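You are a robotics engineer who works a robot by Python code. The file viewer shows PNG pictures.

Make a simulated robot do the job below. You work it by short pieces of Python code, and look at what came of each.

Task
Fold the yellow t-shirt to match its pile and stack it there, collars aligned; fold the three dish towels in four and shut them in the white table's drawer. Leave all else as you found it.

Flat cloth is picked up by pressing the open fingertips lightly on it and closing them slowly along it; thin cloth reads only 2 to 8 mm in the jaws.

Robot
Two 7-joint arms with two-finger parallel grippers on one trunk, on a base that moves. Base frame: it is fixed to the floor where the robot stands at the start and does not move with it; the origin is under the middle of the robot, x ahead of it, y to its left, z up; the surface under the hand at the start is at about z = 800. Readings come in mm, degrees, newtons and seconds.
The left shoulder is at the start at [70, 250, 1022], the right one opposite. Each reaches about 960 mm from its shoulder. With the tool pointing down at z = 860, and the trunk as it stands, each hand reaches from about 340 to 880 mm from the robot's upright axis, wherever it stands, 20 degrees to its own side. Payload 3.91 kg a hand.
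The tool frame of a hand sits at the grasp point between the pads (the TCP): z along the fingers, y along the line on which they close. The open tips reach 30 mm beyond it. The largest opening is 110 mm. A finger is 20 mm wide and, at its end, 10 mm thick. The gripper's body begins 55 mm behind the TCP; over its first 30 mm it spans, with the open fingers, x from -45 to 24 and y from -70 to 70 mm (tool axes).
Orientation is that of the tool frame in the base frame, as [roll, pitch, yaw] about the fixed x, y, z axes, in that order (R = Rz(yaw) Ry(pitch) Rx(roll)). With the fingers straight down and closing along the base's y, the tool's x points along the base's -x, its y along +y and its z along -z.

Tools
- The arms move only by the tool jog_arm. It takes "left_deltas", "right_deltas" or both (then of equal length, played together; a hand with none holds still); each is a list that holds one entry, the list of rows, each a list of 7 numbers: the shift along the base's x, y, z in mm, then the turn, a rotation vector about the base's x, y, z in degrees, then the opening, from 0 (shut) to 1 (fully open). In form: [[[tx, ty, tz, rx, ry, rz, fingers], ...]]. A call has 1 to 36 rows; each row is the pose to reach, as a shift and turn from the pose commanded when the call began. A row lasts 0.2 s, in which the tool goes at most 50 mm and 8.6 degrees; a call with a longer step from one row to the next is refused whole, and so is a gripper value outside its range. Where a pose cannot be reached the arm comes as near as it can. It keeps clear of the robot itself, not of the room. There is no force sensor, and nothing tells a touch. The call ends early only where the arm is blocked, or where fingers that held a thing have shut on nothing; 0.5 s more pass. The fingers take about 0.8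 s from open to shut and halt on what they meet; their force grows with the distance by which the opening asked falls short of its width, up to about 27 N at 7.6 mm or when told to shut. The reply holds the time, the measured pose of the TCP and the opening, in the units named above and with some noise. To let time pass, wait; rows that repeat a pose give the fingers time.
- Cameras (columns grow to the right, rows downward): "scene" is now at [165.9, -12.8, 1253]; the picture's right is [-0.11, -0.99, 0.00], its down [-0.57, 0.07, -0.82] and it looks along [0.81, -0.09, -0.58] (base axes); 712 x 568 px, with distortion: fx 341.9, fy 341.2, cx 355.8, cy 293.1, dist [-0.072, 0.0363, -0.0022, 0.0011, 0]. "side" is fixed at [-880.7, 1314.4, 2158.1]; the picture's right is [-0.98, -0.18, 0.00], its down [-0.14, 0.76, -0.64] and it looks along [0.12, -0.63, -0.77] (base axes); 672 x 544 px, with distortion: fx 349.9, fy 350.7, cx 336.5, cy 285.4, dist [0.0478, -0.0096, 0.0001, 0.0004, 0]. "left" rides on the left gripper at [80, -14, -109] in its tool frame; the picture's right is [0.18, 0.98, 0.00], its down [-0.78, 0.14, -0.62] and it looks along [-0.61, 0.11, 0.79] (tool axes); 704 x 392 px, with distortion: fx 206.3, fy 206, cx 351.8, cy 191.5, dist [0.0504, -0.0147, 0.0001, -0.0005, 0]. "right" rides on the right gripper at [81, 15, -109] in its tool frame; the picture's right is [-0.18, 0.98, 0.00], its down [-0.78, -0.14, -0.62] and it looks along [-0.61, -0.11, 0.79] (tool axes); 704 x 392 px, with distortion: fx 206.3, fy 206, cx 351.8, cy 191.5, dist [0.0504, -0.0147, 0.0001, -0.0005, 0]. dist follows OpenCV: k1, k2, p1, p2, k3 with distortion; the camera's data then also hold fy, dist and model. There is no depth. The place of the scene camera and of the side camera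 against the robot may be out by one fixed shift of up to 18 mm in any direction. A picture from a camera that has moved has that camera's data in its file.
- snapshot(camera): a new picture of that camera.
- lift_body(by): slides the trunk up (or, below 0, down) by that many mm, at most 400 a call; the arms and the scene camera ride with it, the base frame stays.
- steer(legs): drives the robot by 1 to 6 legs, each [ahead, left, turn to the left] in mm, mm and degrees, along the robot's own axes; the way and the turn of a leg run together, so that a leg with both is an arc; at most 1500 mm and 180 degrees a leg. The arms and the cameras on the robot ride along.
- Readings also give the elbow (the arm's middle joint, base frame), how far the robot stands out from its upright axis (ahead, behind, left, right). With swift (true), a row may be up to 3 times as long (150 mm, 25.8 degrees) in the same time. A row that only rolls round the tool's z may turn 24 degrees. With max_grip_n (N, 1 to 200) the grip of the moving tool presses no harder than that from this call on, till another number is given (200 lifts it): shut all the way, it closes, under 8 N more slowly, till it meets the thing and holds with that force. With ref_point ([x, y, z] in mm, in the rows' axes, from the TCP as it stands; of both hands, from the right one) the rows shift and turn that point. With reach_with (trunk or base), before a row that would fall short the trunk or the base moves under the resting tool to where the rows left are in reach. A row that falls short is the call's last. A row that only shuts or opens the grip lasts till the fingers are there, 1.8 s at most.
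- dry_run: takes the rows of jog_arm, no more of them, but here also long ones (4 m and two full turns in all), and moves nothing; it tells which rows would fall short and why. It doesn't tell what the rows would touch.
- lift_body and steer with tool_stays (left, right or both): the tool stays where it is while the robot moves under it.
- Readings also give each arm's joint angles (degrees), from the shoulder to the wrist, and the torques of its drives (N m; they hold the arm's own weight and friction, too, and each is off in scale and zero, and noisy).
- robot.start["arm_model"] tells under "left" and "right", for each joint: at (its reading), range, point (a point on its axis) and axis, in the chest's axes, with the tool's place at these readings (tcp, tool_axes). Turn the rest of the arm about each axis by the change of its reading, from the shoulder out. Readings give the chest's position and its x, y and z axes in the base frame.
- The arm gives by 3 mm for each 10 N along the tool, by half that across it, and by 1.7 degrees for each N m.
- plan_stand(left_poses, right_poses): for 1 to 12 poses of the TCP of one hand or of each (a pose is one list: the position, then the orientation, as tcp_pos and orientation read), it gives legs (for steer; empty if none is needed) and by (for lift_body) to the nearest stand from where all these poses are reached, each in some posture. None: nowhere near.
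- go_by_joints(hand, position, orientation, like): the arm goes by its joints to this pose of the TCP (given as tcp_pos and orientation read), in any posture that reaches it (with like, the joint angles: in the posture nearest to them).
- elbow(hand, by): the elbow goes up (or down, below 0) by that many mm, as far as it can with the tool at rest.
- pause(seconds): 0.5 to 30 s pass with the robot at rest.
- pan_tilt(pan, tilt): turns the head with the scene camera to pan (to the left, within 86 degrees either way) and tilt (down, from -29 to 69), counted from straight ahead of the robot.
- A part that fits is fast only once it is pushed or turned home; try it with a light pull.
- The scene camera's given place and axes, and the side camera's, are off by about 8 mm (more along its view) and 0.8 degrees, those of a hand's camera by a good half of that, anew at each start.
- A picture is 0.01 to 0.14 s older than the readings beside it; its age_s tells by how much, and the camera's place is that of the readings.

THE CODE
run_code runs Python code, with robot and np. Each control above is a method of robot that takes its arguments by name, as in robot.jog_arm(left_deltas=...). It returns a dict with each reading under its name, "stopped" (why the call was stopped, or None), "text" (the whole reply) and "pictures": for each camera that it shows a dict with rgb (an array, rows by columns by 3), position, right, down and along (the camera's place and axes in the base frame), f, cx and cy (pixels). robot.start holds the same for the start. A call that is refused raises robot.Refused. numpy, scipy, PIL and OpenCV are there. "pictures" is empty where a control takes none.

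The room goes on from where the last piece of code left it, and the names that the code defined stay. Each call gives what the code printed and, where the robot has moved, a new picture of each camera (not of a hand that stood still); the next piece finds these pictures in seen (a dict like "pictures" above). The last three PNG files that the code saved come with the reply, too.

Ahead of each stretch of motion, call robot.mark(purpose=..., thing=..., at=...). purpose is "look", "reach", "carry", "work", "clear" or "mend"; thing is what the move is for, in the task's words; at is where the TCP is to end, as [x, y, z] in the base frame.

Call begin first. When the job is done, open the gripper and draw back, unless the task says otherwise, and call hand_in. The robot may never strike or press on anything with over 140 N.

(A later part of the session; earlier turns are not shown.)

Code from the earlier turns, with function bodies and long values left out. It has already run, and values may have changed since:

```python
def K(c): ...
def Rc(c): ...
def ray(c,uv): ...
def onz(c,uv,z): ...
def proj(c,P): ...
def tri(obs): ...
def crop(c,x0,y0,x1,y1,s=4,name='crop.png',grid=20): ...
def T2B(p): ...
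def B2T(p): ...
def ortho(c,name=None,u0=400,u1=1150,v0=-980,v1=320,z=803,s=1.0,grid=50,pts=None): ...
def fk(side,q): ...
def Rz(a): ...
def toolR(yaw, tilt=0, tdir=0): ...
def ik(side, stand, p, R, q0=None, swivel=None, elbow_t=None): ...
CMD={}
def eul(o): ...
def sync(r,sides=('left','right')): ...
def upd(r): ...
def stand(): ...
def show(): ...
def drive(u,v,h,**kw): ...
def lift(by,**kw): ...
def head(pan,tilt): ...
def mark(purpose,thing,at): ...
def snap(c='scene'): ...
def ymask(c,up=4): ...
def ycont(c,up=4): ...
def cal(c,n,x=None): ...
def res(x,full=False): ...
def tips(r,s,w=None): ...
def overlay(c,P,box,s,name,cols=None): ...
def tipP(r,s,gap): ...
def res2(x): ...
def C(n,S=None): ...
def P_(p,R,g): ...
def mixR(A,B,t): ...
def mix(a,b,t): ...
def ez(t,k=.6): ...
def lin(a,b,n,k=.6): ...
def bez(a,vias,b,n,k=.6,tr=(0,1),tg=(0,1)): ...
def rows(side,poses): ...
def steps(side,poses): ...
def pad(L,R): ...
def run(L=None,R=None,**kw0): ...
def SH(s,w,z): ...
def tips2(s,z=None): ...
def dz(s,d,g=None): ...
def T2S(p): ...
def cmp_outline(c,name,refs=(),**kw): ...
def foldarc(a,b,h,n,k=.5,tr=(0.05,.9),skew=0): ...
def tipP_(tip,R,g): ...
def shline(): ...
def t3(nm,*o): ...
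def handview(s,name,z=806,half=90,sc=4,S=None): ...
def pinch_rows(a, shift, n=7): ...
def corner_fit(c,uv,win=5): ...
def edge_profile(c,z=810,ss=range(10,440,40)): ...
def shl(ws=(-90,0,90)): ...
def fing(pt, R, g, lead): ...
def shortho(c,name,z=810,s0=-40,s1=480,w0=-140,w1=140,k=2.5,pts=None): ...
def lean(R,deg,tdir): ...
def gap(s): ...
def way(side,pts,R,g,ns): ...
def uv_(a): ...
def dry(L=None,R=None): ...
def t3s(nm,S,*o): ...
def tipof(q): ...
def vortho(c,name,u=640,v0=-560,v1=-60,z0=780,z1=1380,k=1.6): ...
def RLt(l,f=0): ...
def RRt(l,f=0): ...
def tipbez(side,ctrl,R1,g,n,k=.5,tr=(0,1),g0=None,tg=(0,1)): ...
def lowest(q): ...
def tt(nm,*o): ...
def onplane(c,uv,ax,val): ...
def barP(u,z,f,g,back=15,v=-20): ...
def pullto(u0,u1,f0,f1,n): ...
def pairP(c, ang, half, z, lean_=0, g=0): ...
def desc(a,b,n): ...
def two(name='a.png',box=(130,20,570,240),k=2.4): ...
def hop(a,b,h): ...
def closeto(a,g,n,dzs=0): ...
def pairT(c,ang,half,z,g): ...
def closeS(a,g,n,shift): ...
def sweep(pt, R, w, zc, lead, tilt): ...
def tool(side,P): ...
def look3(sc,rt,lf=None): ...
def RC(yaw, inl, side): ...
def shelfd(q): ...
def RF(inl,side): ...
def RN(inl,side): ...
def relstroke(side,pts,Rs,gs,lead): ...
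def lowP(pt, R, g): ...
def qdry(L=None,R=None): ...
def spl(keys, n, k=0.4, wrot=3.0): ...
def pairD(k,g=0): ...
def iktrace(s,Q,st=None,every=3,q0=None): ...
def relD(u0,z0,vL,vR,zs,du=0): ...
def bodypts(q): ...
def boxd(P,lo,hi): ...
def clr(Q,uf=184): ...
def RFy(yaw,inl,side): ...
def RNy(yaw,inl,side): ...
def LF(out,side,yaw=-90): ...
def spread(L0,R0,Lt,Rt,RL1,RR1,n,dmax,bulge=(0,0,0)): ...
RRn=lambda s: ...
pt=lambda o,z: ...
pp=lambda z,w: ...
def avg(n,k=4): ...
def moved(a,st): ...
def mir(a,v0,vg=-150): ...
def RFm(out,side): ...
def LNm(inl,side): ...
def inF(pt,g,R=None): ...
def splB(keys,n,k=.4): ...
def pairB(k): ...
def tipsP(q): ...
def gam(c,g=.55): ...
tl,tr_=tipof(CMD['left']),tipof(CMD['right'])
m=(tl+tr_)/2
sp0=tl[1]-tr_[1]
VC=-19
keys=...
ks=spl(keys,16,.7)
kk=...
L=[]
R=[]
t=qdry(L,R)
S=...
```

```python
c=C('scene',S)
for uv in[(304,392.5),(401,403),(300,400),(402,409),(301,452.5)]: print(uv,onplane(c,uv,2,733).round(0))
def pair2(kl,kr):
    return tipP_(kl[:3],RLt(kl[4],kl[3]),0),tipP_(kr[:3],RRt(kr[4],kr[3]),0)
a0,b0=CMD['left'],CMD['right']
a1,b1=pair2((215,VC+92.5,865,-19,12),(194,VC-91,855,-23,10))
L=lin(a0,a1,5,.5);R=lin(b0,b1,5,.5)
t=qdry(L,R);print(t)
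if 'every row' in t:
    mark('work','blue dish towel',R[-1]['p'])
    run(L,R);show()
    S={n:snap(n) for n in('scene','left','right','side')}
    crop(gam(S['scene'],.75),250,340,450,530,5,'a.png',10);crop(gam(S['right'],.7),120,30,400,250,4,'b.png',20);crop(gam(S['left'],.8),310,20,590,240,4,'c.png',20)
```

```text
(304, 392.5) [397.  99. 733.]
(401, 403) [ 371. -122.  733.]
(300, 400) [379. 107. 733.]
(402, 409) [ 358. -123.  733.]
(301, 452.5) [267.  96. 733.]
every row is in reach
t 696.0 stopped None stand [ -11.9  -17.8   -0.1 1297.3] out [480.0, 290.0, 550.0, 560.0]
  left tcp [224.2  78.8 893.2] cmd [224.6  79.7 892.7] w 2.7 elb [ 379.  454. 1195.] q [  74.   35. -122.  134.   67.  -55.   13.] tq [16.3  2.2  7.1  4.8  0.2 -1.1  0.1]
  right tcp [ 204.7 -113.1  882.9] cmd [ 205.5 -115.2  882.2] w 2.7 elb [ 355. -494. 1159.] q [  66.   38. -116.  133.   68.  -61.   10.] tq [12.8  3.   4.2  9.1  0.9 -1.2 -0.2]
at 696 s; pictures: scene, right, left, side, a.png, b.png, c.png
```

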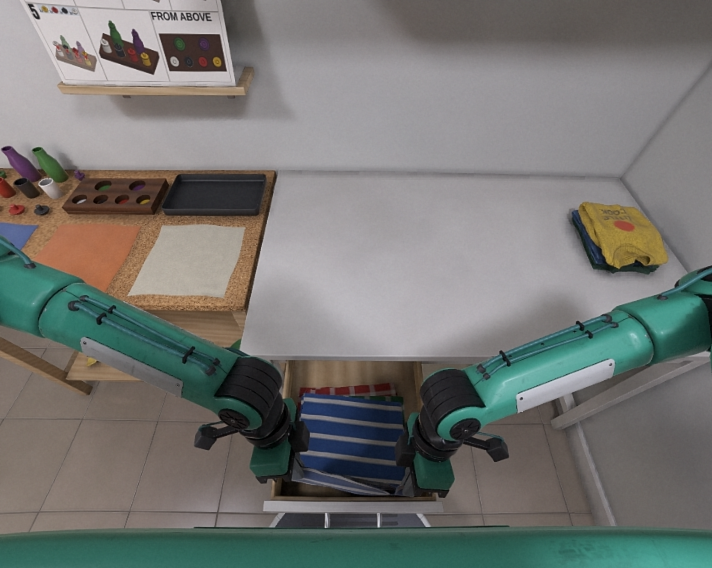

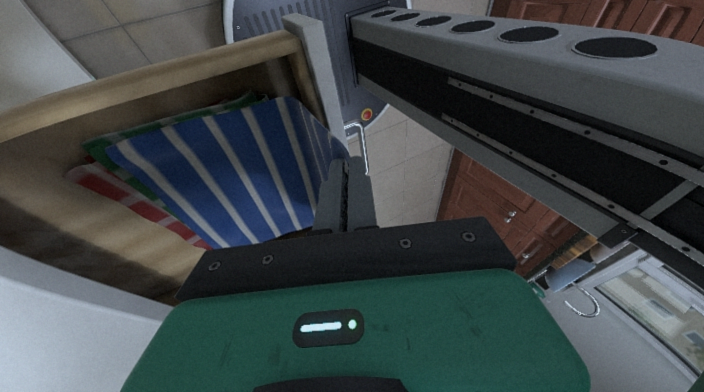

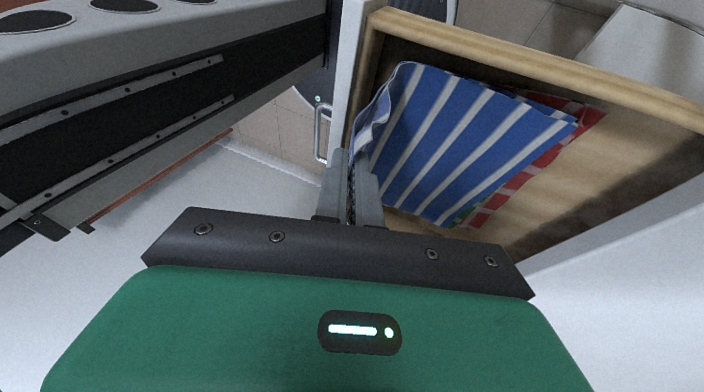

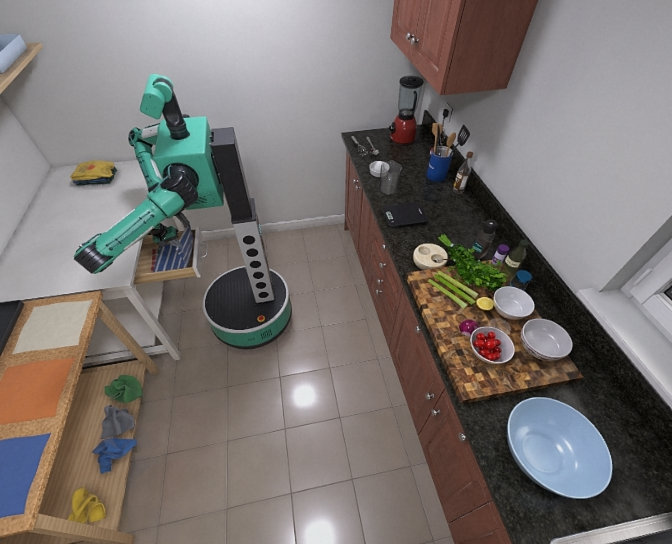

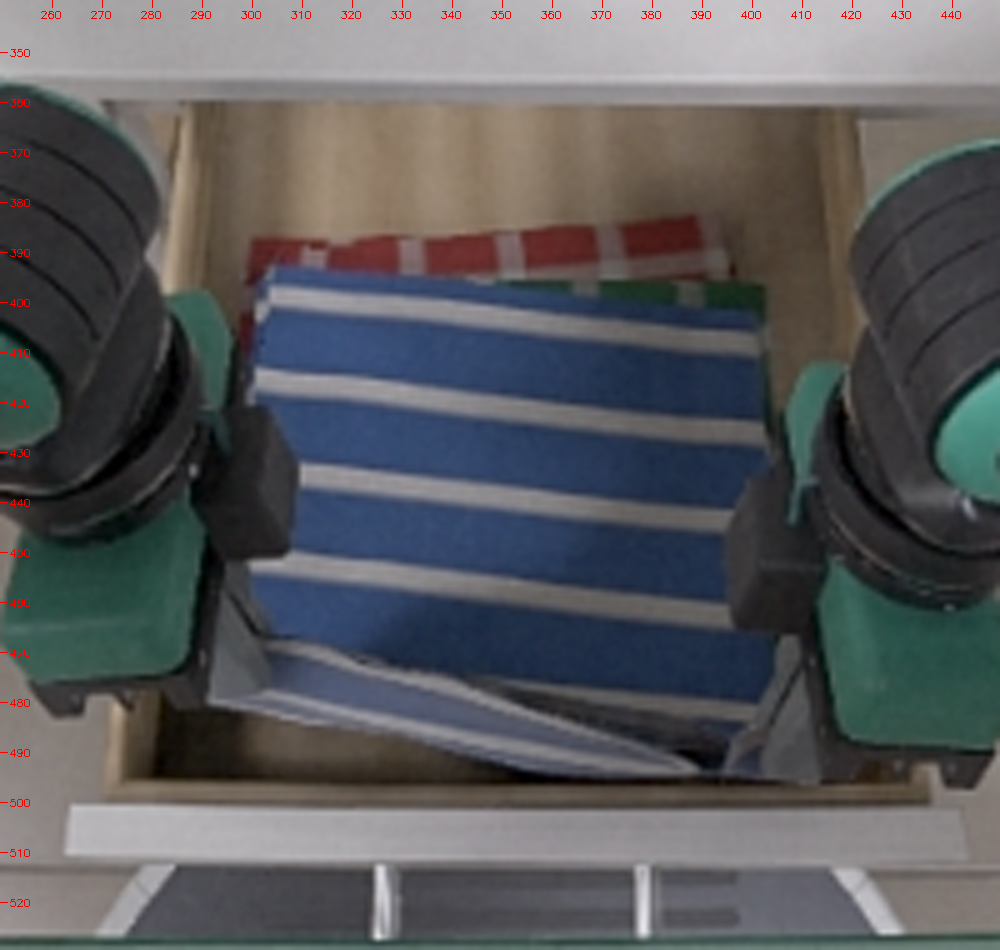

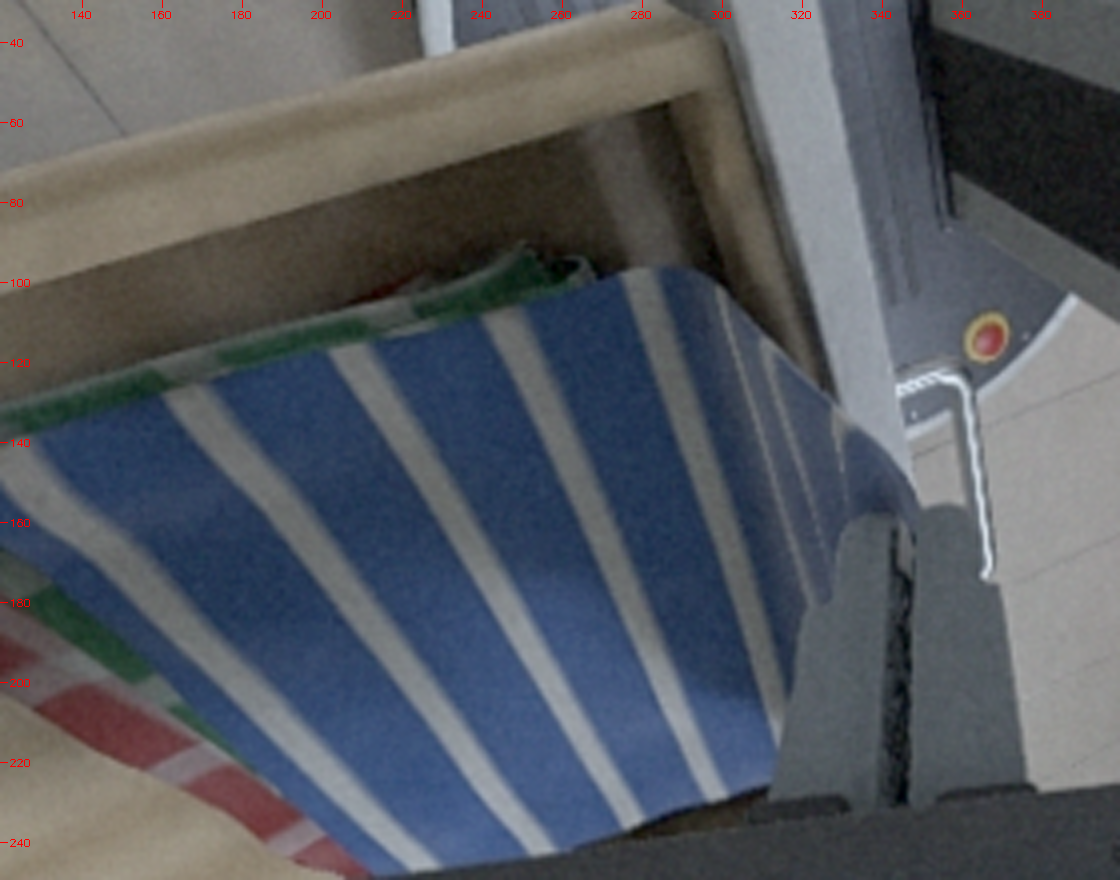

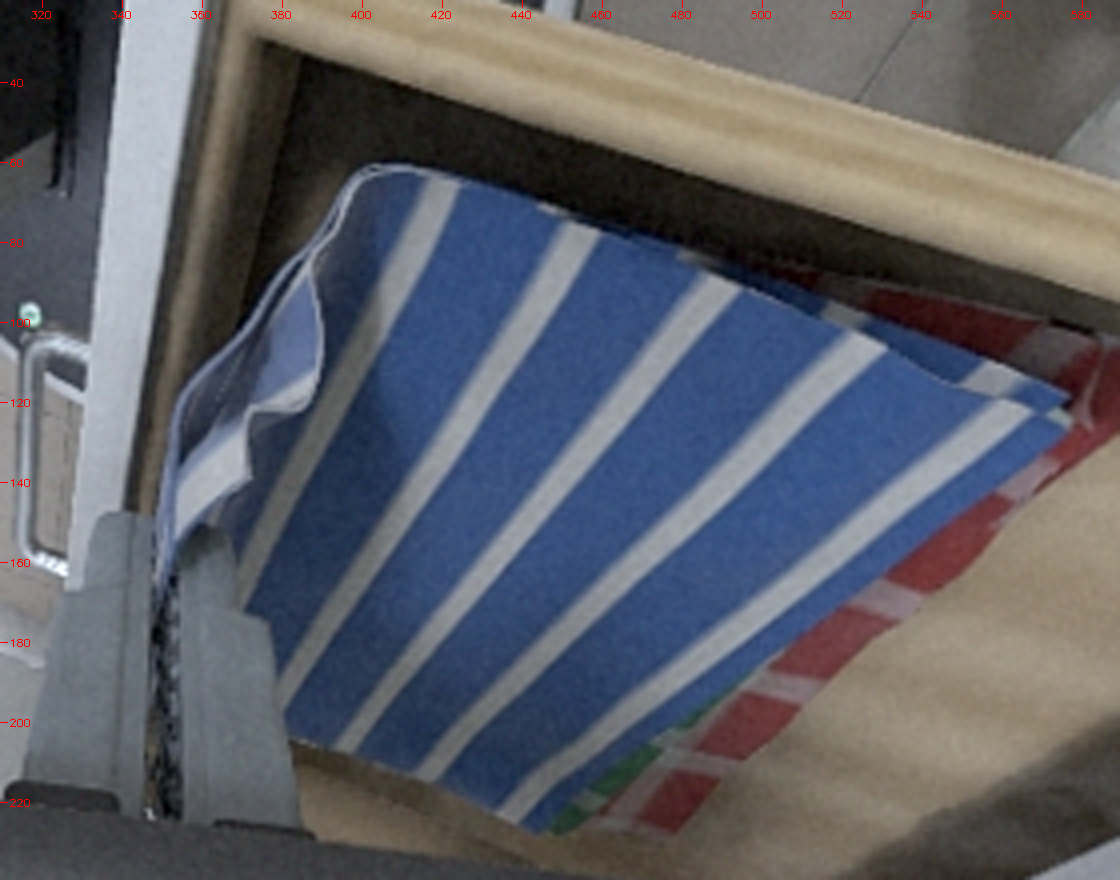

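```python
keys=[(215,0,865,-19,-23,12,10,-10),(268,0,863,-16,-17,12,10,-3),(318,0,830,-12,-12,11,9,0),(352,0,785,0,0,9,8,0),(369,0,745,10,10,7,7,0)]
ks=spl(keys,19,.4);L=[];R=[]
for u,_,z,fL,fR,lL,lR,dzr in ks:
    a,b=pair2((u,VC+92,z,fL,lL),(u-20,VC-91,z+dzr,fR,lR));L.append(a);R.append(b)
print(clr(L),clr(R))
t=qdry(L,R);print(t)
if 'every row' in t:
    mark('work','blue dish towel',L[-1]['p'])
    run(L,R);show()
    S={n:snap(n) for n in('scene','left','right','side')}
    crop(gam(S['scene'],.75),250,340,450,530,5,'a.png',10);crop(gam(S['right'],.65),250,60,600,240,3,'b.png',20);crop(gam(S['left'],.7),110,60,460,240,3,'c.png',20)
```

```text
{'table': np.float64(45.1), 'lw': np.float64(54.1), 'rw': np.float64(209.4), 'front': np.float64(109.1)} {'table': np.float64(60.0), 'lw': np.float64(215.2), 'rw': np.float64(51.6), 'front': np.float64(90.8)}
every row is in reach
t 700.4 stopped None stand [ -11.9  -17.8   -0.1 1296.9] out [480.0, 290.0, 510.0, 530.0]
  left tcp [362.8  75.2 774.6] cmd [363.8  76.7 774.3] w 2.7 elb [ 382.  417. 1144.] q [  66.   29. -123.  115.   34.  -58.   19.] tq [17.8  2.9  7.8  3.2 -0.3 -1.1  0.1]
  right tcp [ 342.6 -111.7  775.2] cmd [ 343.8 -113.7  774.3] w 2.7 elb [ 356. -467. 1122.] q [  61.   33. -119.  117.   32.  -62.   15.] tq [14.4  5.1  5.2  7.4  0.4 -1.1 -0.2]
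at 700 s; pictures: scene, right, left, side, a.png, b.png, c.png
```

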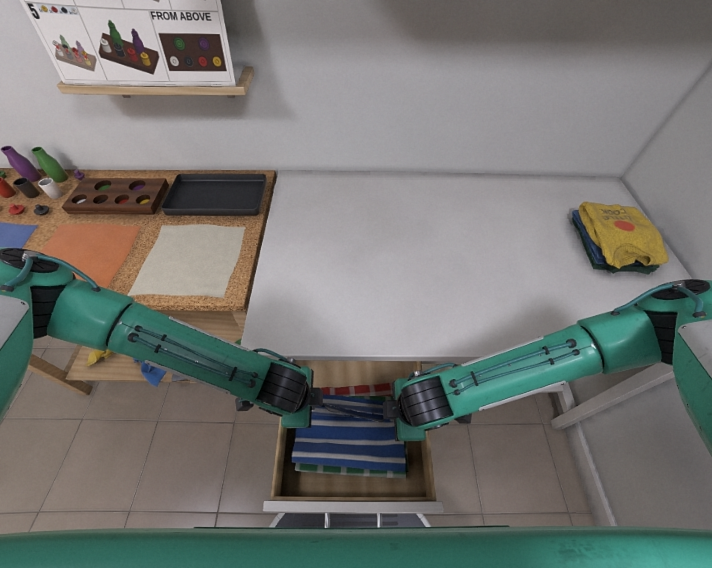

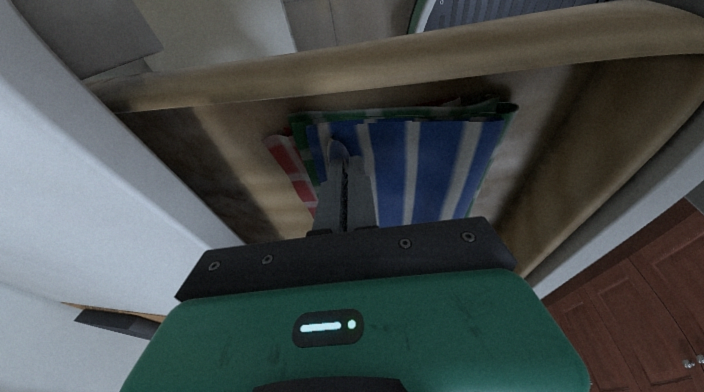

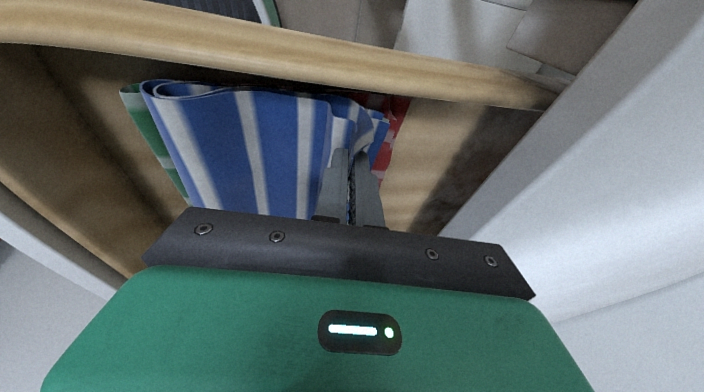

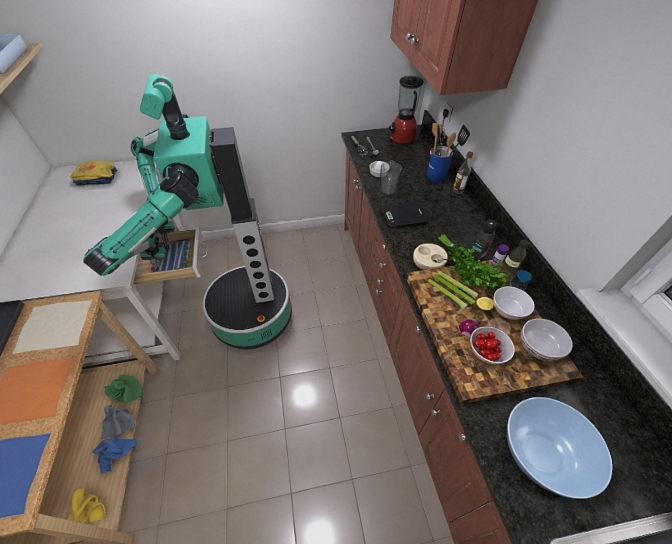

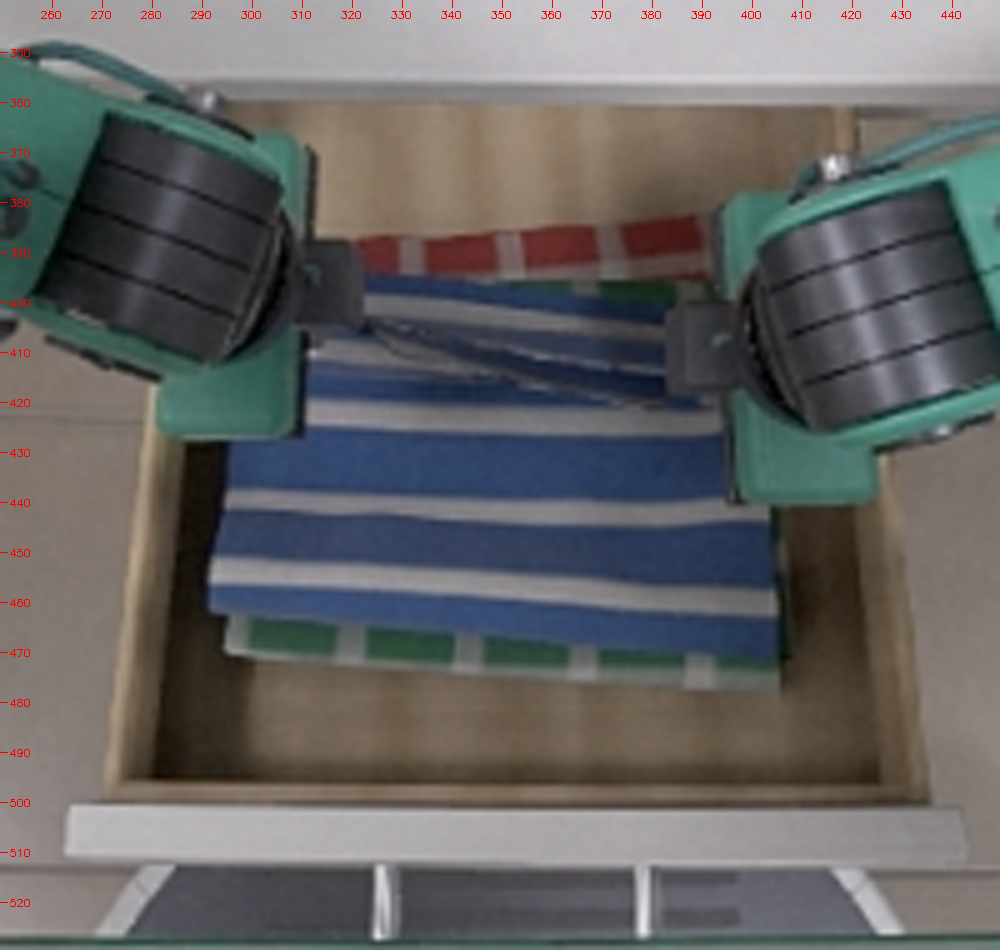

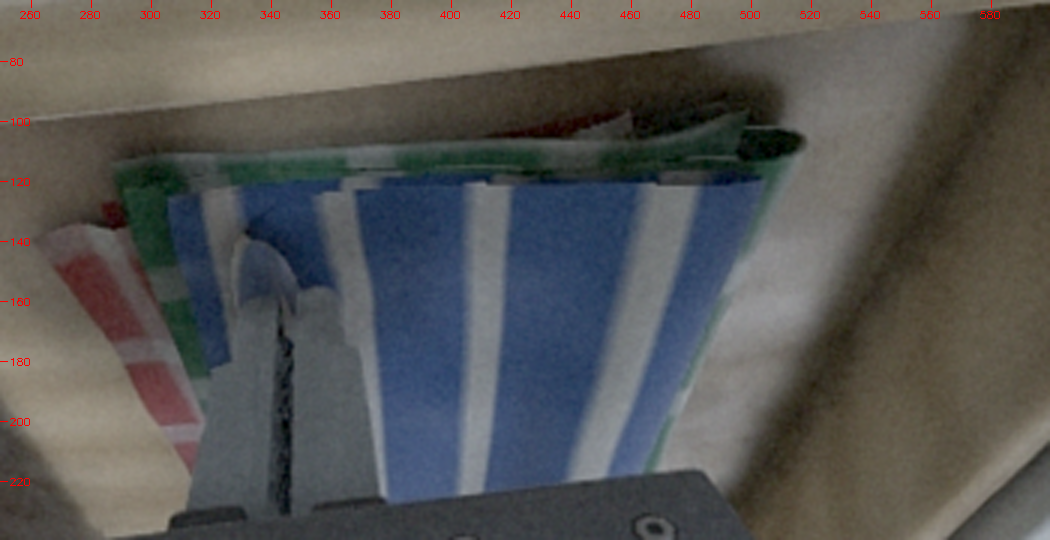

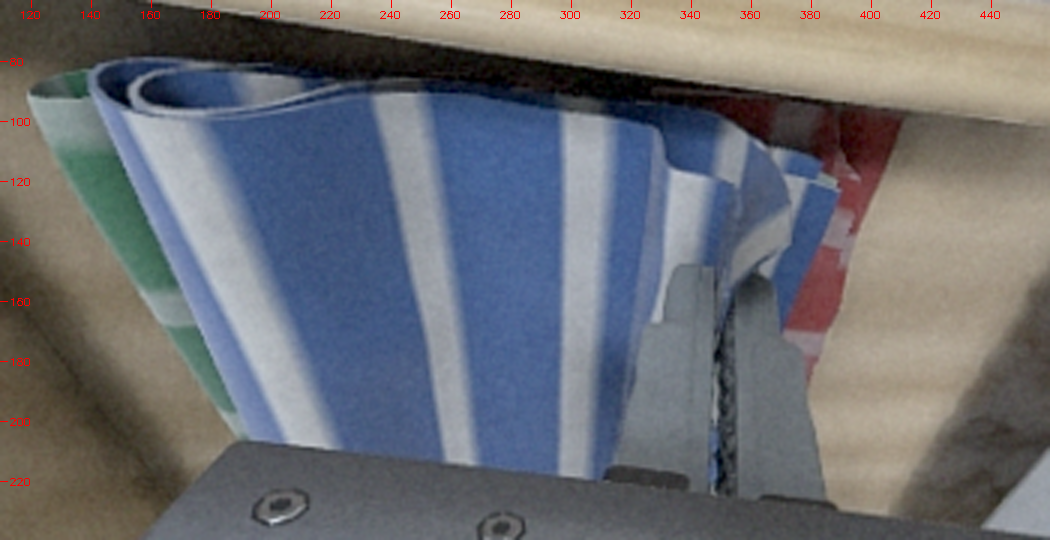

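```python
S={n:avg(n,3) for n in('scene','left','right')}
cR=C('right',S);cL=C('left',S);c=C('scene',S)
print('R fold',onplane(cR,(504,120),2,735).round(0))
for nm,uv in[('#5',(472,122)),('#6',(412,122)),('#7',(363,124)),('low#1',(323,123)),('free',(306,125))]: print(nm,onplane(cR,uv,2,735).round(0))
print('L fold',onplane(cL,(139,86),2,738).round(0))
for nm,uv in[('#5',(166,99)),('#6',(242,91)),('#7',(305,98)),('#8',(339,118)),('free',(389,123))]: print(nm,onplane(cL,uv,2,740).round(0))
for uv in[(292,462),(405,471)]: print(onplane(c,uv,2,738).round(0))
crop(gam(S['right'],.6),290,100,400,200,9,'a.png',10);crop(gam(S['left'],.7),290,80,410,190,9,'b.png',10)
```

```text
R fold [ 244. -133.  735.]
#5 [ 262. -134.  735.]
#6 [ 299. -138.  735.]
#7 [ 333. -139.  735.]
low#1 [ 362. -143.  735.]
free [ 376. -143.  735.]
L fold [251. 108. 738.]
#5 [262. 103. 740.]
#6 [301. 113. 740.]
#7 [335. 114. 740.]
#8 [358. 103. 740.]
free [394. 103. 740.]
[248. 113. 738.]
[ 229. -118.  738.]
at 700 s; pictures: a.png, b.png
```

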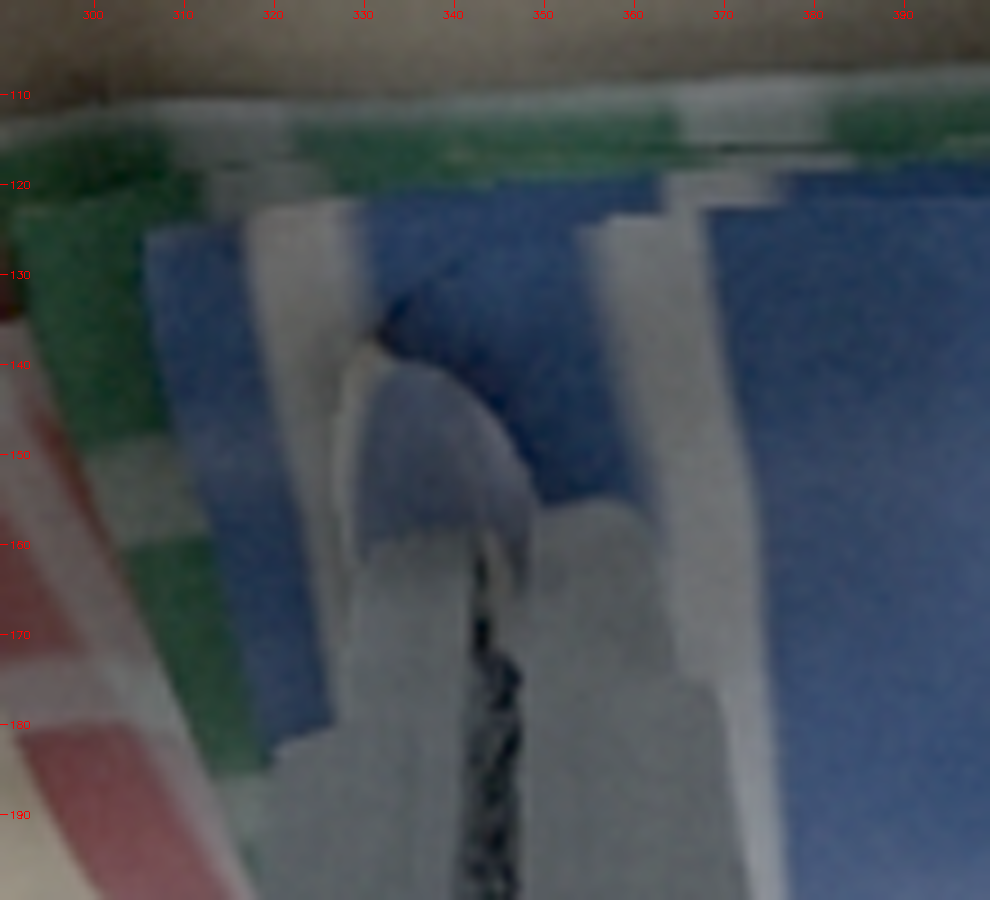

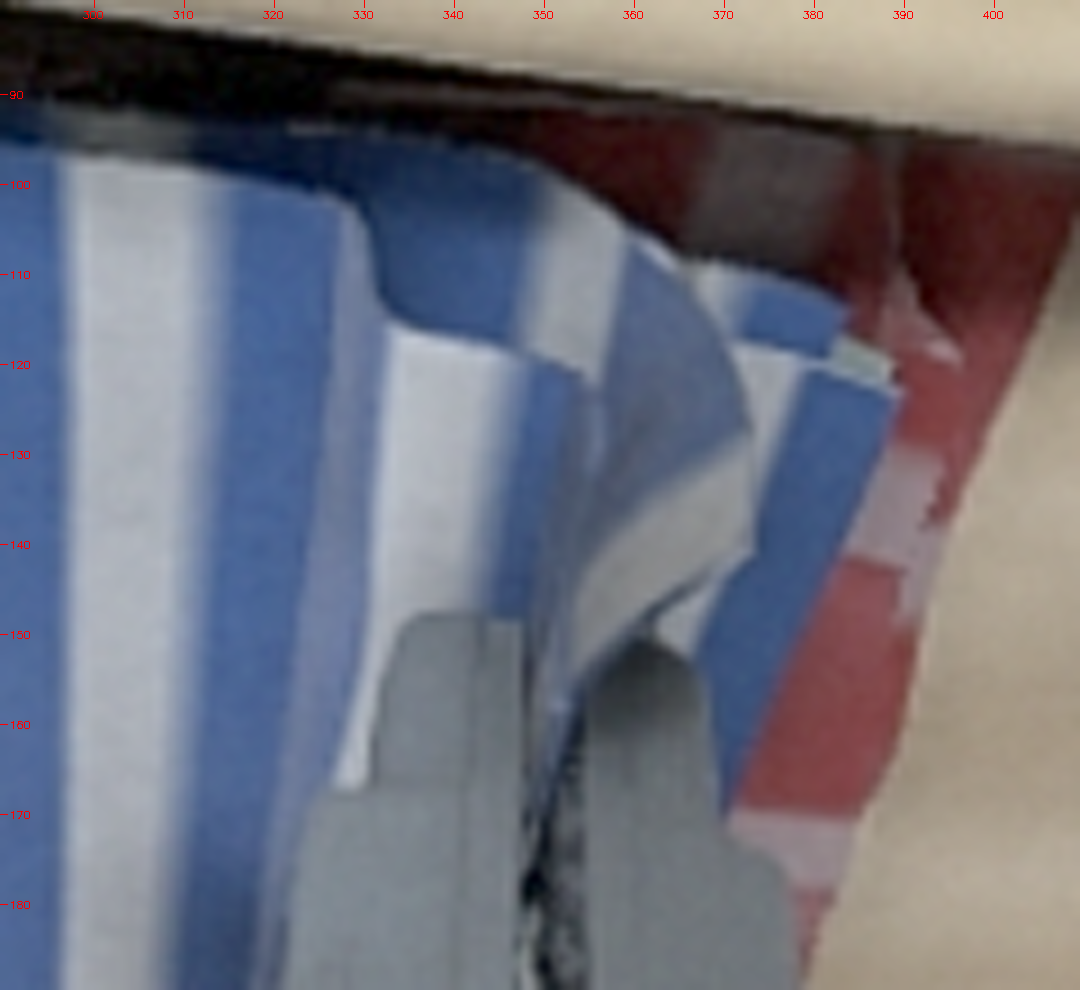

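```python
keys=[(369,0,745,10,10,7,7,0),(358,0,790,0,0,9,8,0),(322,0,838,-10,-10,11,9,0),(268,0,866,-16,-17,12,10,-3),(213,0,862,-20,-24,12,10,-10)]
ks=spl(keys,13,.5);L=[];R=[]
for u,_,z,fL,fR,lL,lR,dzr in ks:
    a,b=pair2((u,VC+91.5,z,fL,lL),(u-20,VC-90.5,z+dzr,fR,lR));L.append(a);R.append(b)
t=qdry(L,R);print(t)
if 'every row' in t:
    mark('mend','blue dish towel',L[-1]['p'])
    run(L,R);show()
    S={n:snap(n) for n in('scene','left','right','side')}
    crop(gam(S['scene'],.75),250,340,450,530,5,'a.png',10);crop(gam(S['right'],.7),100,50,400,250,4,'b.png',20);crop(gam(S['left'],.8),310,20,590,240,4,'c.png',20)
```

```text
every row is in reach
t 703.4 stopped None stand [ -11.8  -17.9   -0.1 1298. ] out [480.0, 290.0, 550.0, 560.0]
  left tcp [222.3  78.  890.2] cmd [223.   78.7 889.6] w 2.7 elb [ 380.  452. 1195.] q [  74.   35. -122.  133.   68.  -54.   12.] tq [16.1  1.7  7.5  4.6  0.3 -0.8  0.1]
  right tcp [ 203.6 -113.9  879.5] cmd [ 205.  -114.7  879. ] w 2.7 elb [ 355. -495. 1158.] q [  66.   38. -117.  132.   70.  -60.    8.] tq [12.3  3.8  5.4  9.2  0.9 -0.9 -0.2]
at 704 s; pictures: scene, right, left, side, a.png, b.png, c.png
```

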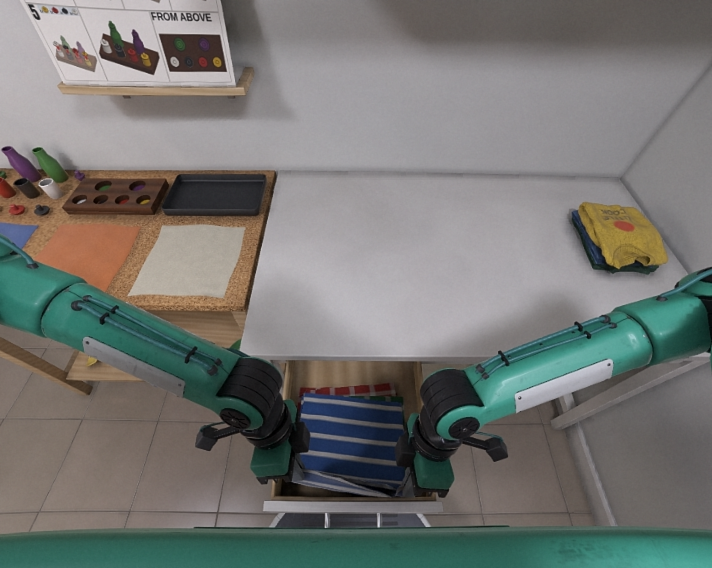

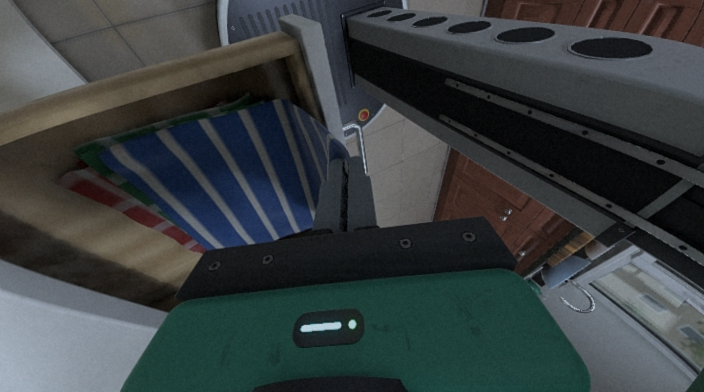

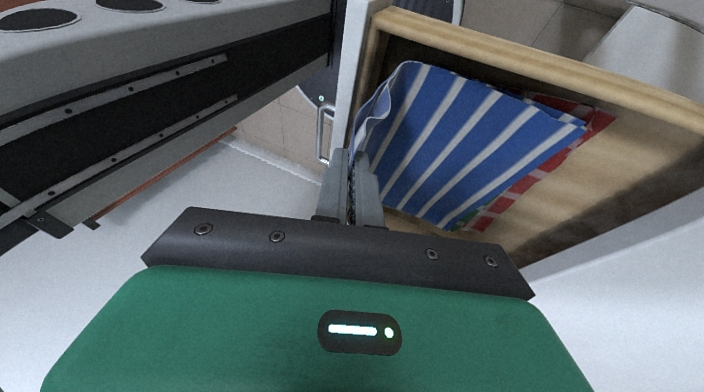

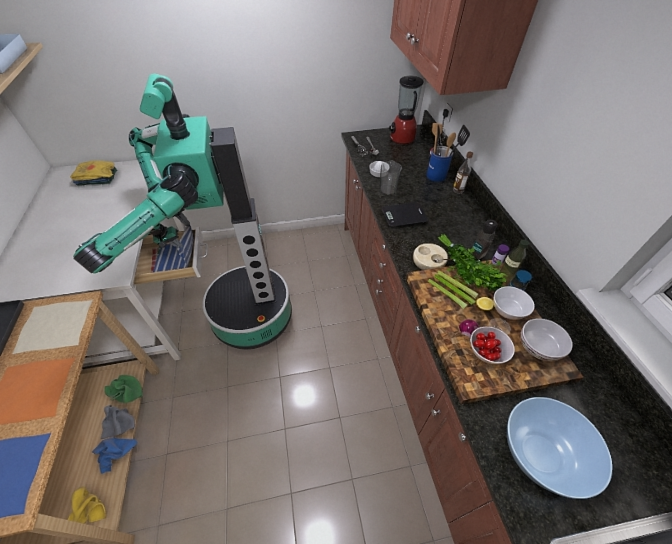

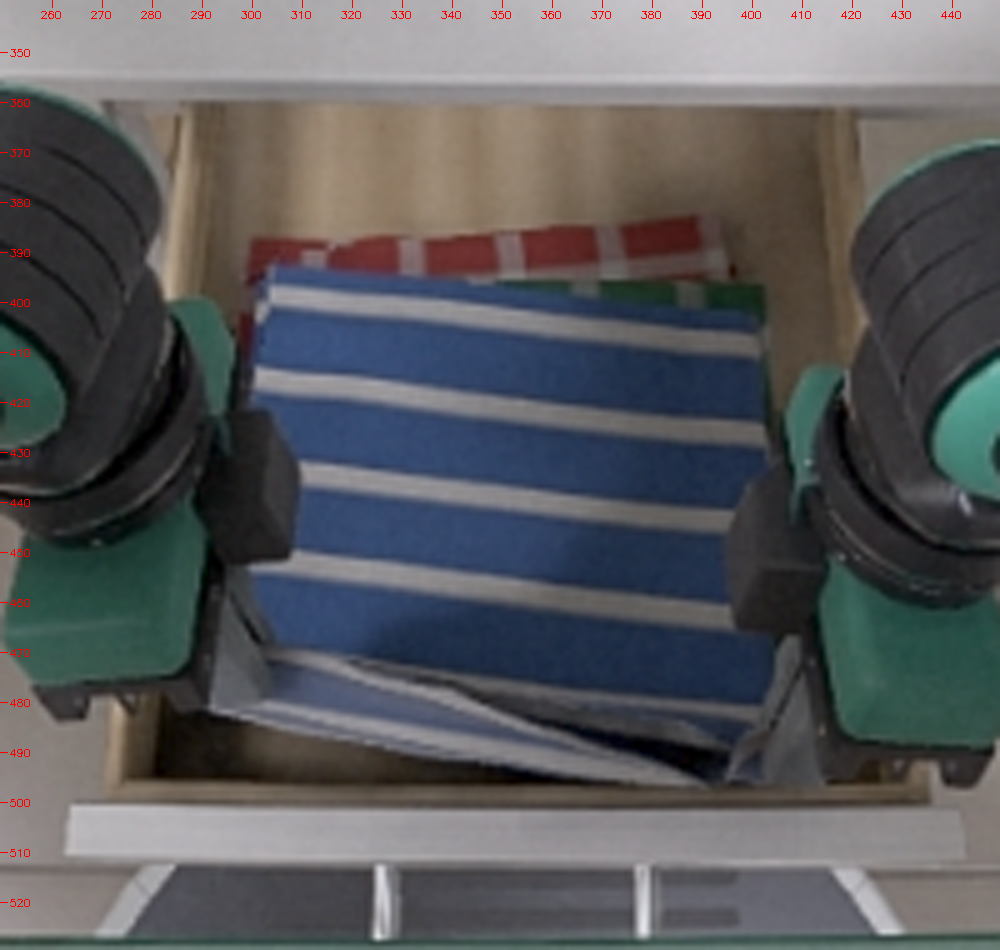

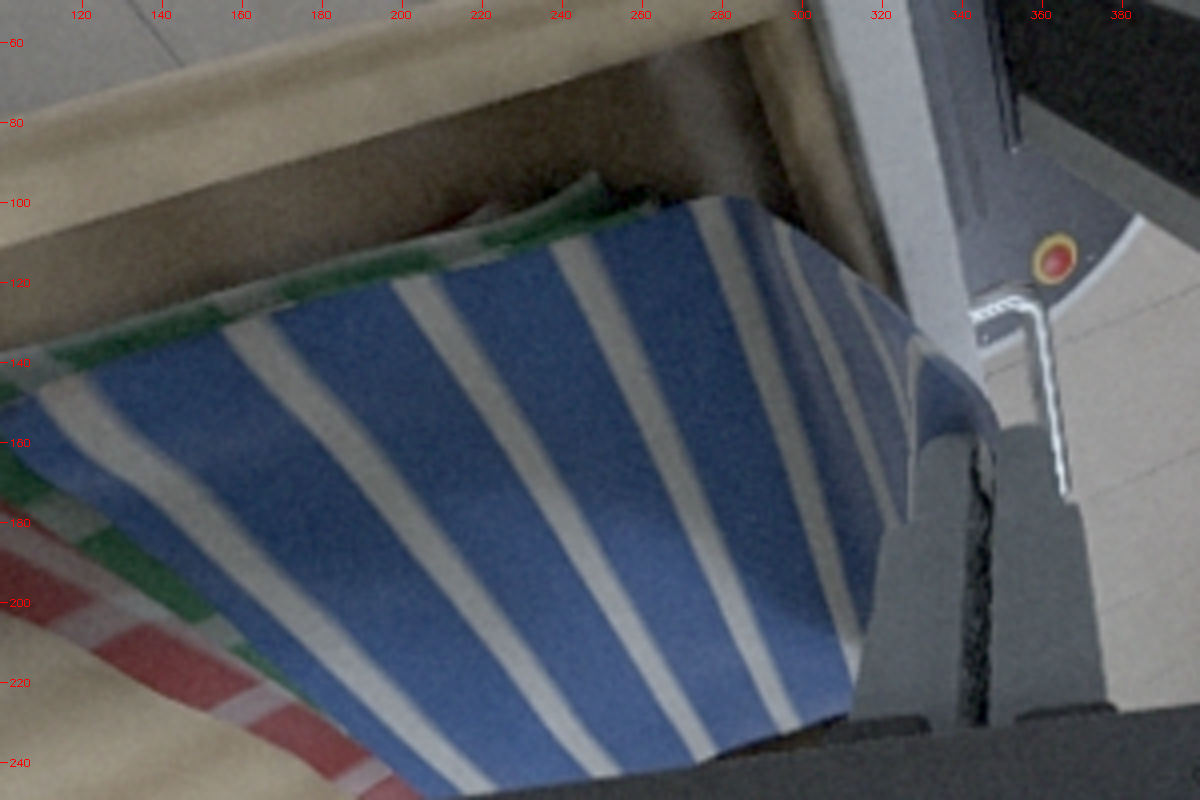

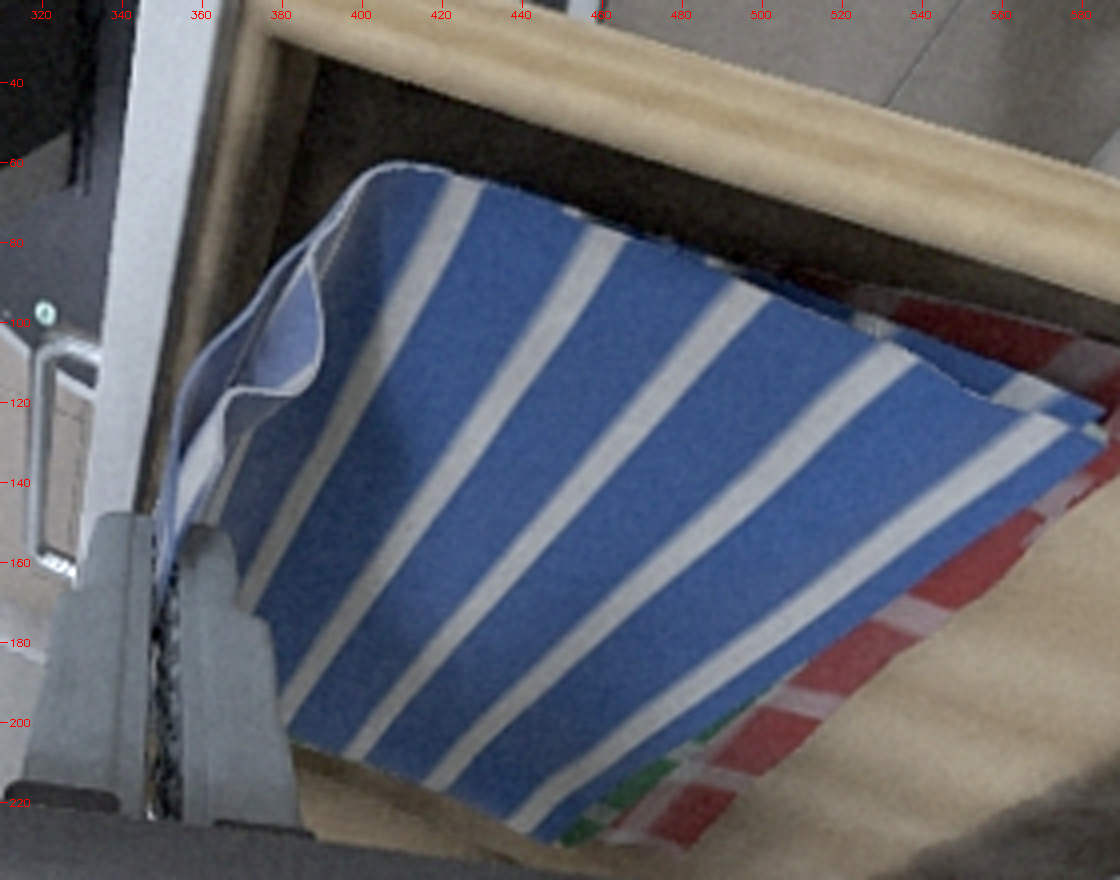

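```python
keys=[(213,0,862,-20,-24,12,10,-10),(243,0,831,-20,-22,12,10,-5),(275,0,801,-17,-18,11,9,-2),(307,0,775,-10,-10,10,9,0),(336,0,757,0,0,8,8,0),(358,0,746,8,8,7,7,0)]
ks=spl(keys,15,.4);L=[];R=[]
for u,_,z,fL,fR,lL,lR,dzr in ks:
    a,b=pair2((u,VC+91.5,z,fL,lL),(u-21,VC-90.5,z+dzr,fR,lR));L.append(a);R.append(b)
print(clr(L),clr(R))
t=qdry(L,R);print(t)
if 'every row' in t:
    mark('mend','blue dish towel',L[-1]['p'])
    run(L,R);show()
    S={n:avg(n,2) for n in('scene','left','right')}
    crop(gam(S['scene'],.75),250,340,450,530,5,'a.png',10);crop(gam(S['right'],.65),250,60,600,240,3,'b.png',20);crop(gam(S['left'],.7),110,60,460,240,3,'c.png',20)
```

```text
{'table': np.float64(49.9), 'lw': np.float64(57.8), 'rw': np.float64(210.0), 'front': np.float64(102.4)} {'table': np.float64(66.9), 'lw': np.float64(215.8), 'rw': np.float64(55.4), 'front': np.float64(84.1)}
every row is in reach
t 707.6 stopped None stand [ -11.9  -17.8   -0.1 1297.1] out [480.0, 290.0, 510.0, 530.0]
  left tcp [352.4  74.9 776.2] cmd [353.9  76.2 775.5] w 2.7 elb [ 385.  416. 1149.] q [  67.   29. -124.  115.   36.  -57.   19.] tq [17.7  2.3  7.8  3.4 -0.1 -1.   0.1]
  right tcp [ 331.8 -111.8  775.6] cmd [ 332.9 -113.2  775.5] w 2.7 elb [ 357. -466. 1122.] q [  61.   33. -119.  118.   33.  -62.   16.] tq [13.9  3.3  5.6  7.3  0.3 -0.9 -0.1]
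at 708 s; pictures: scene, right, left, side, a.png, b.png, c.png
```

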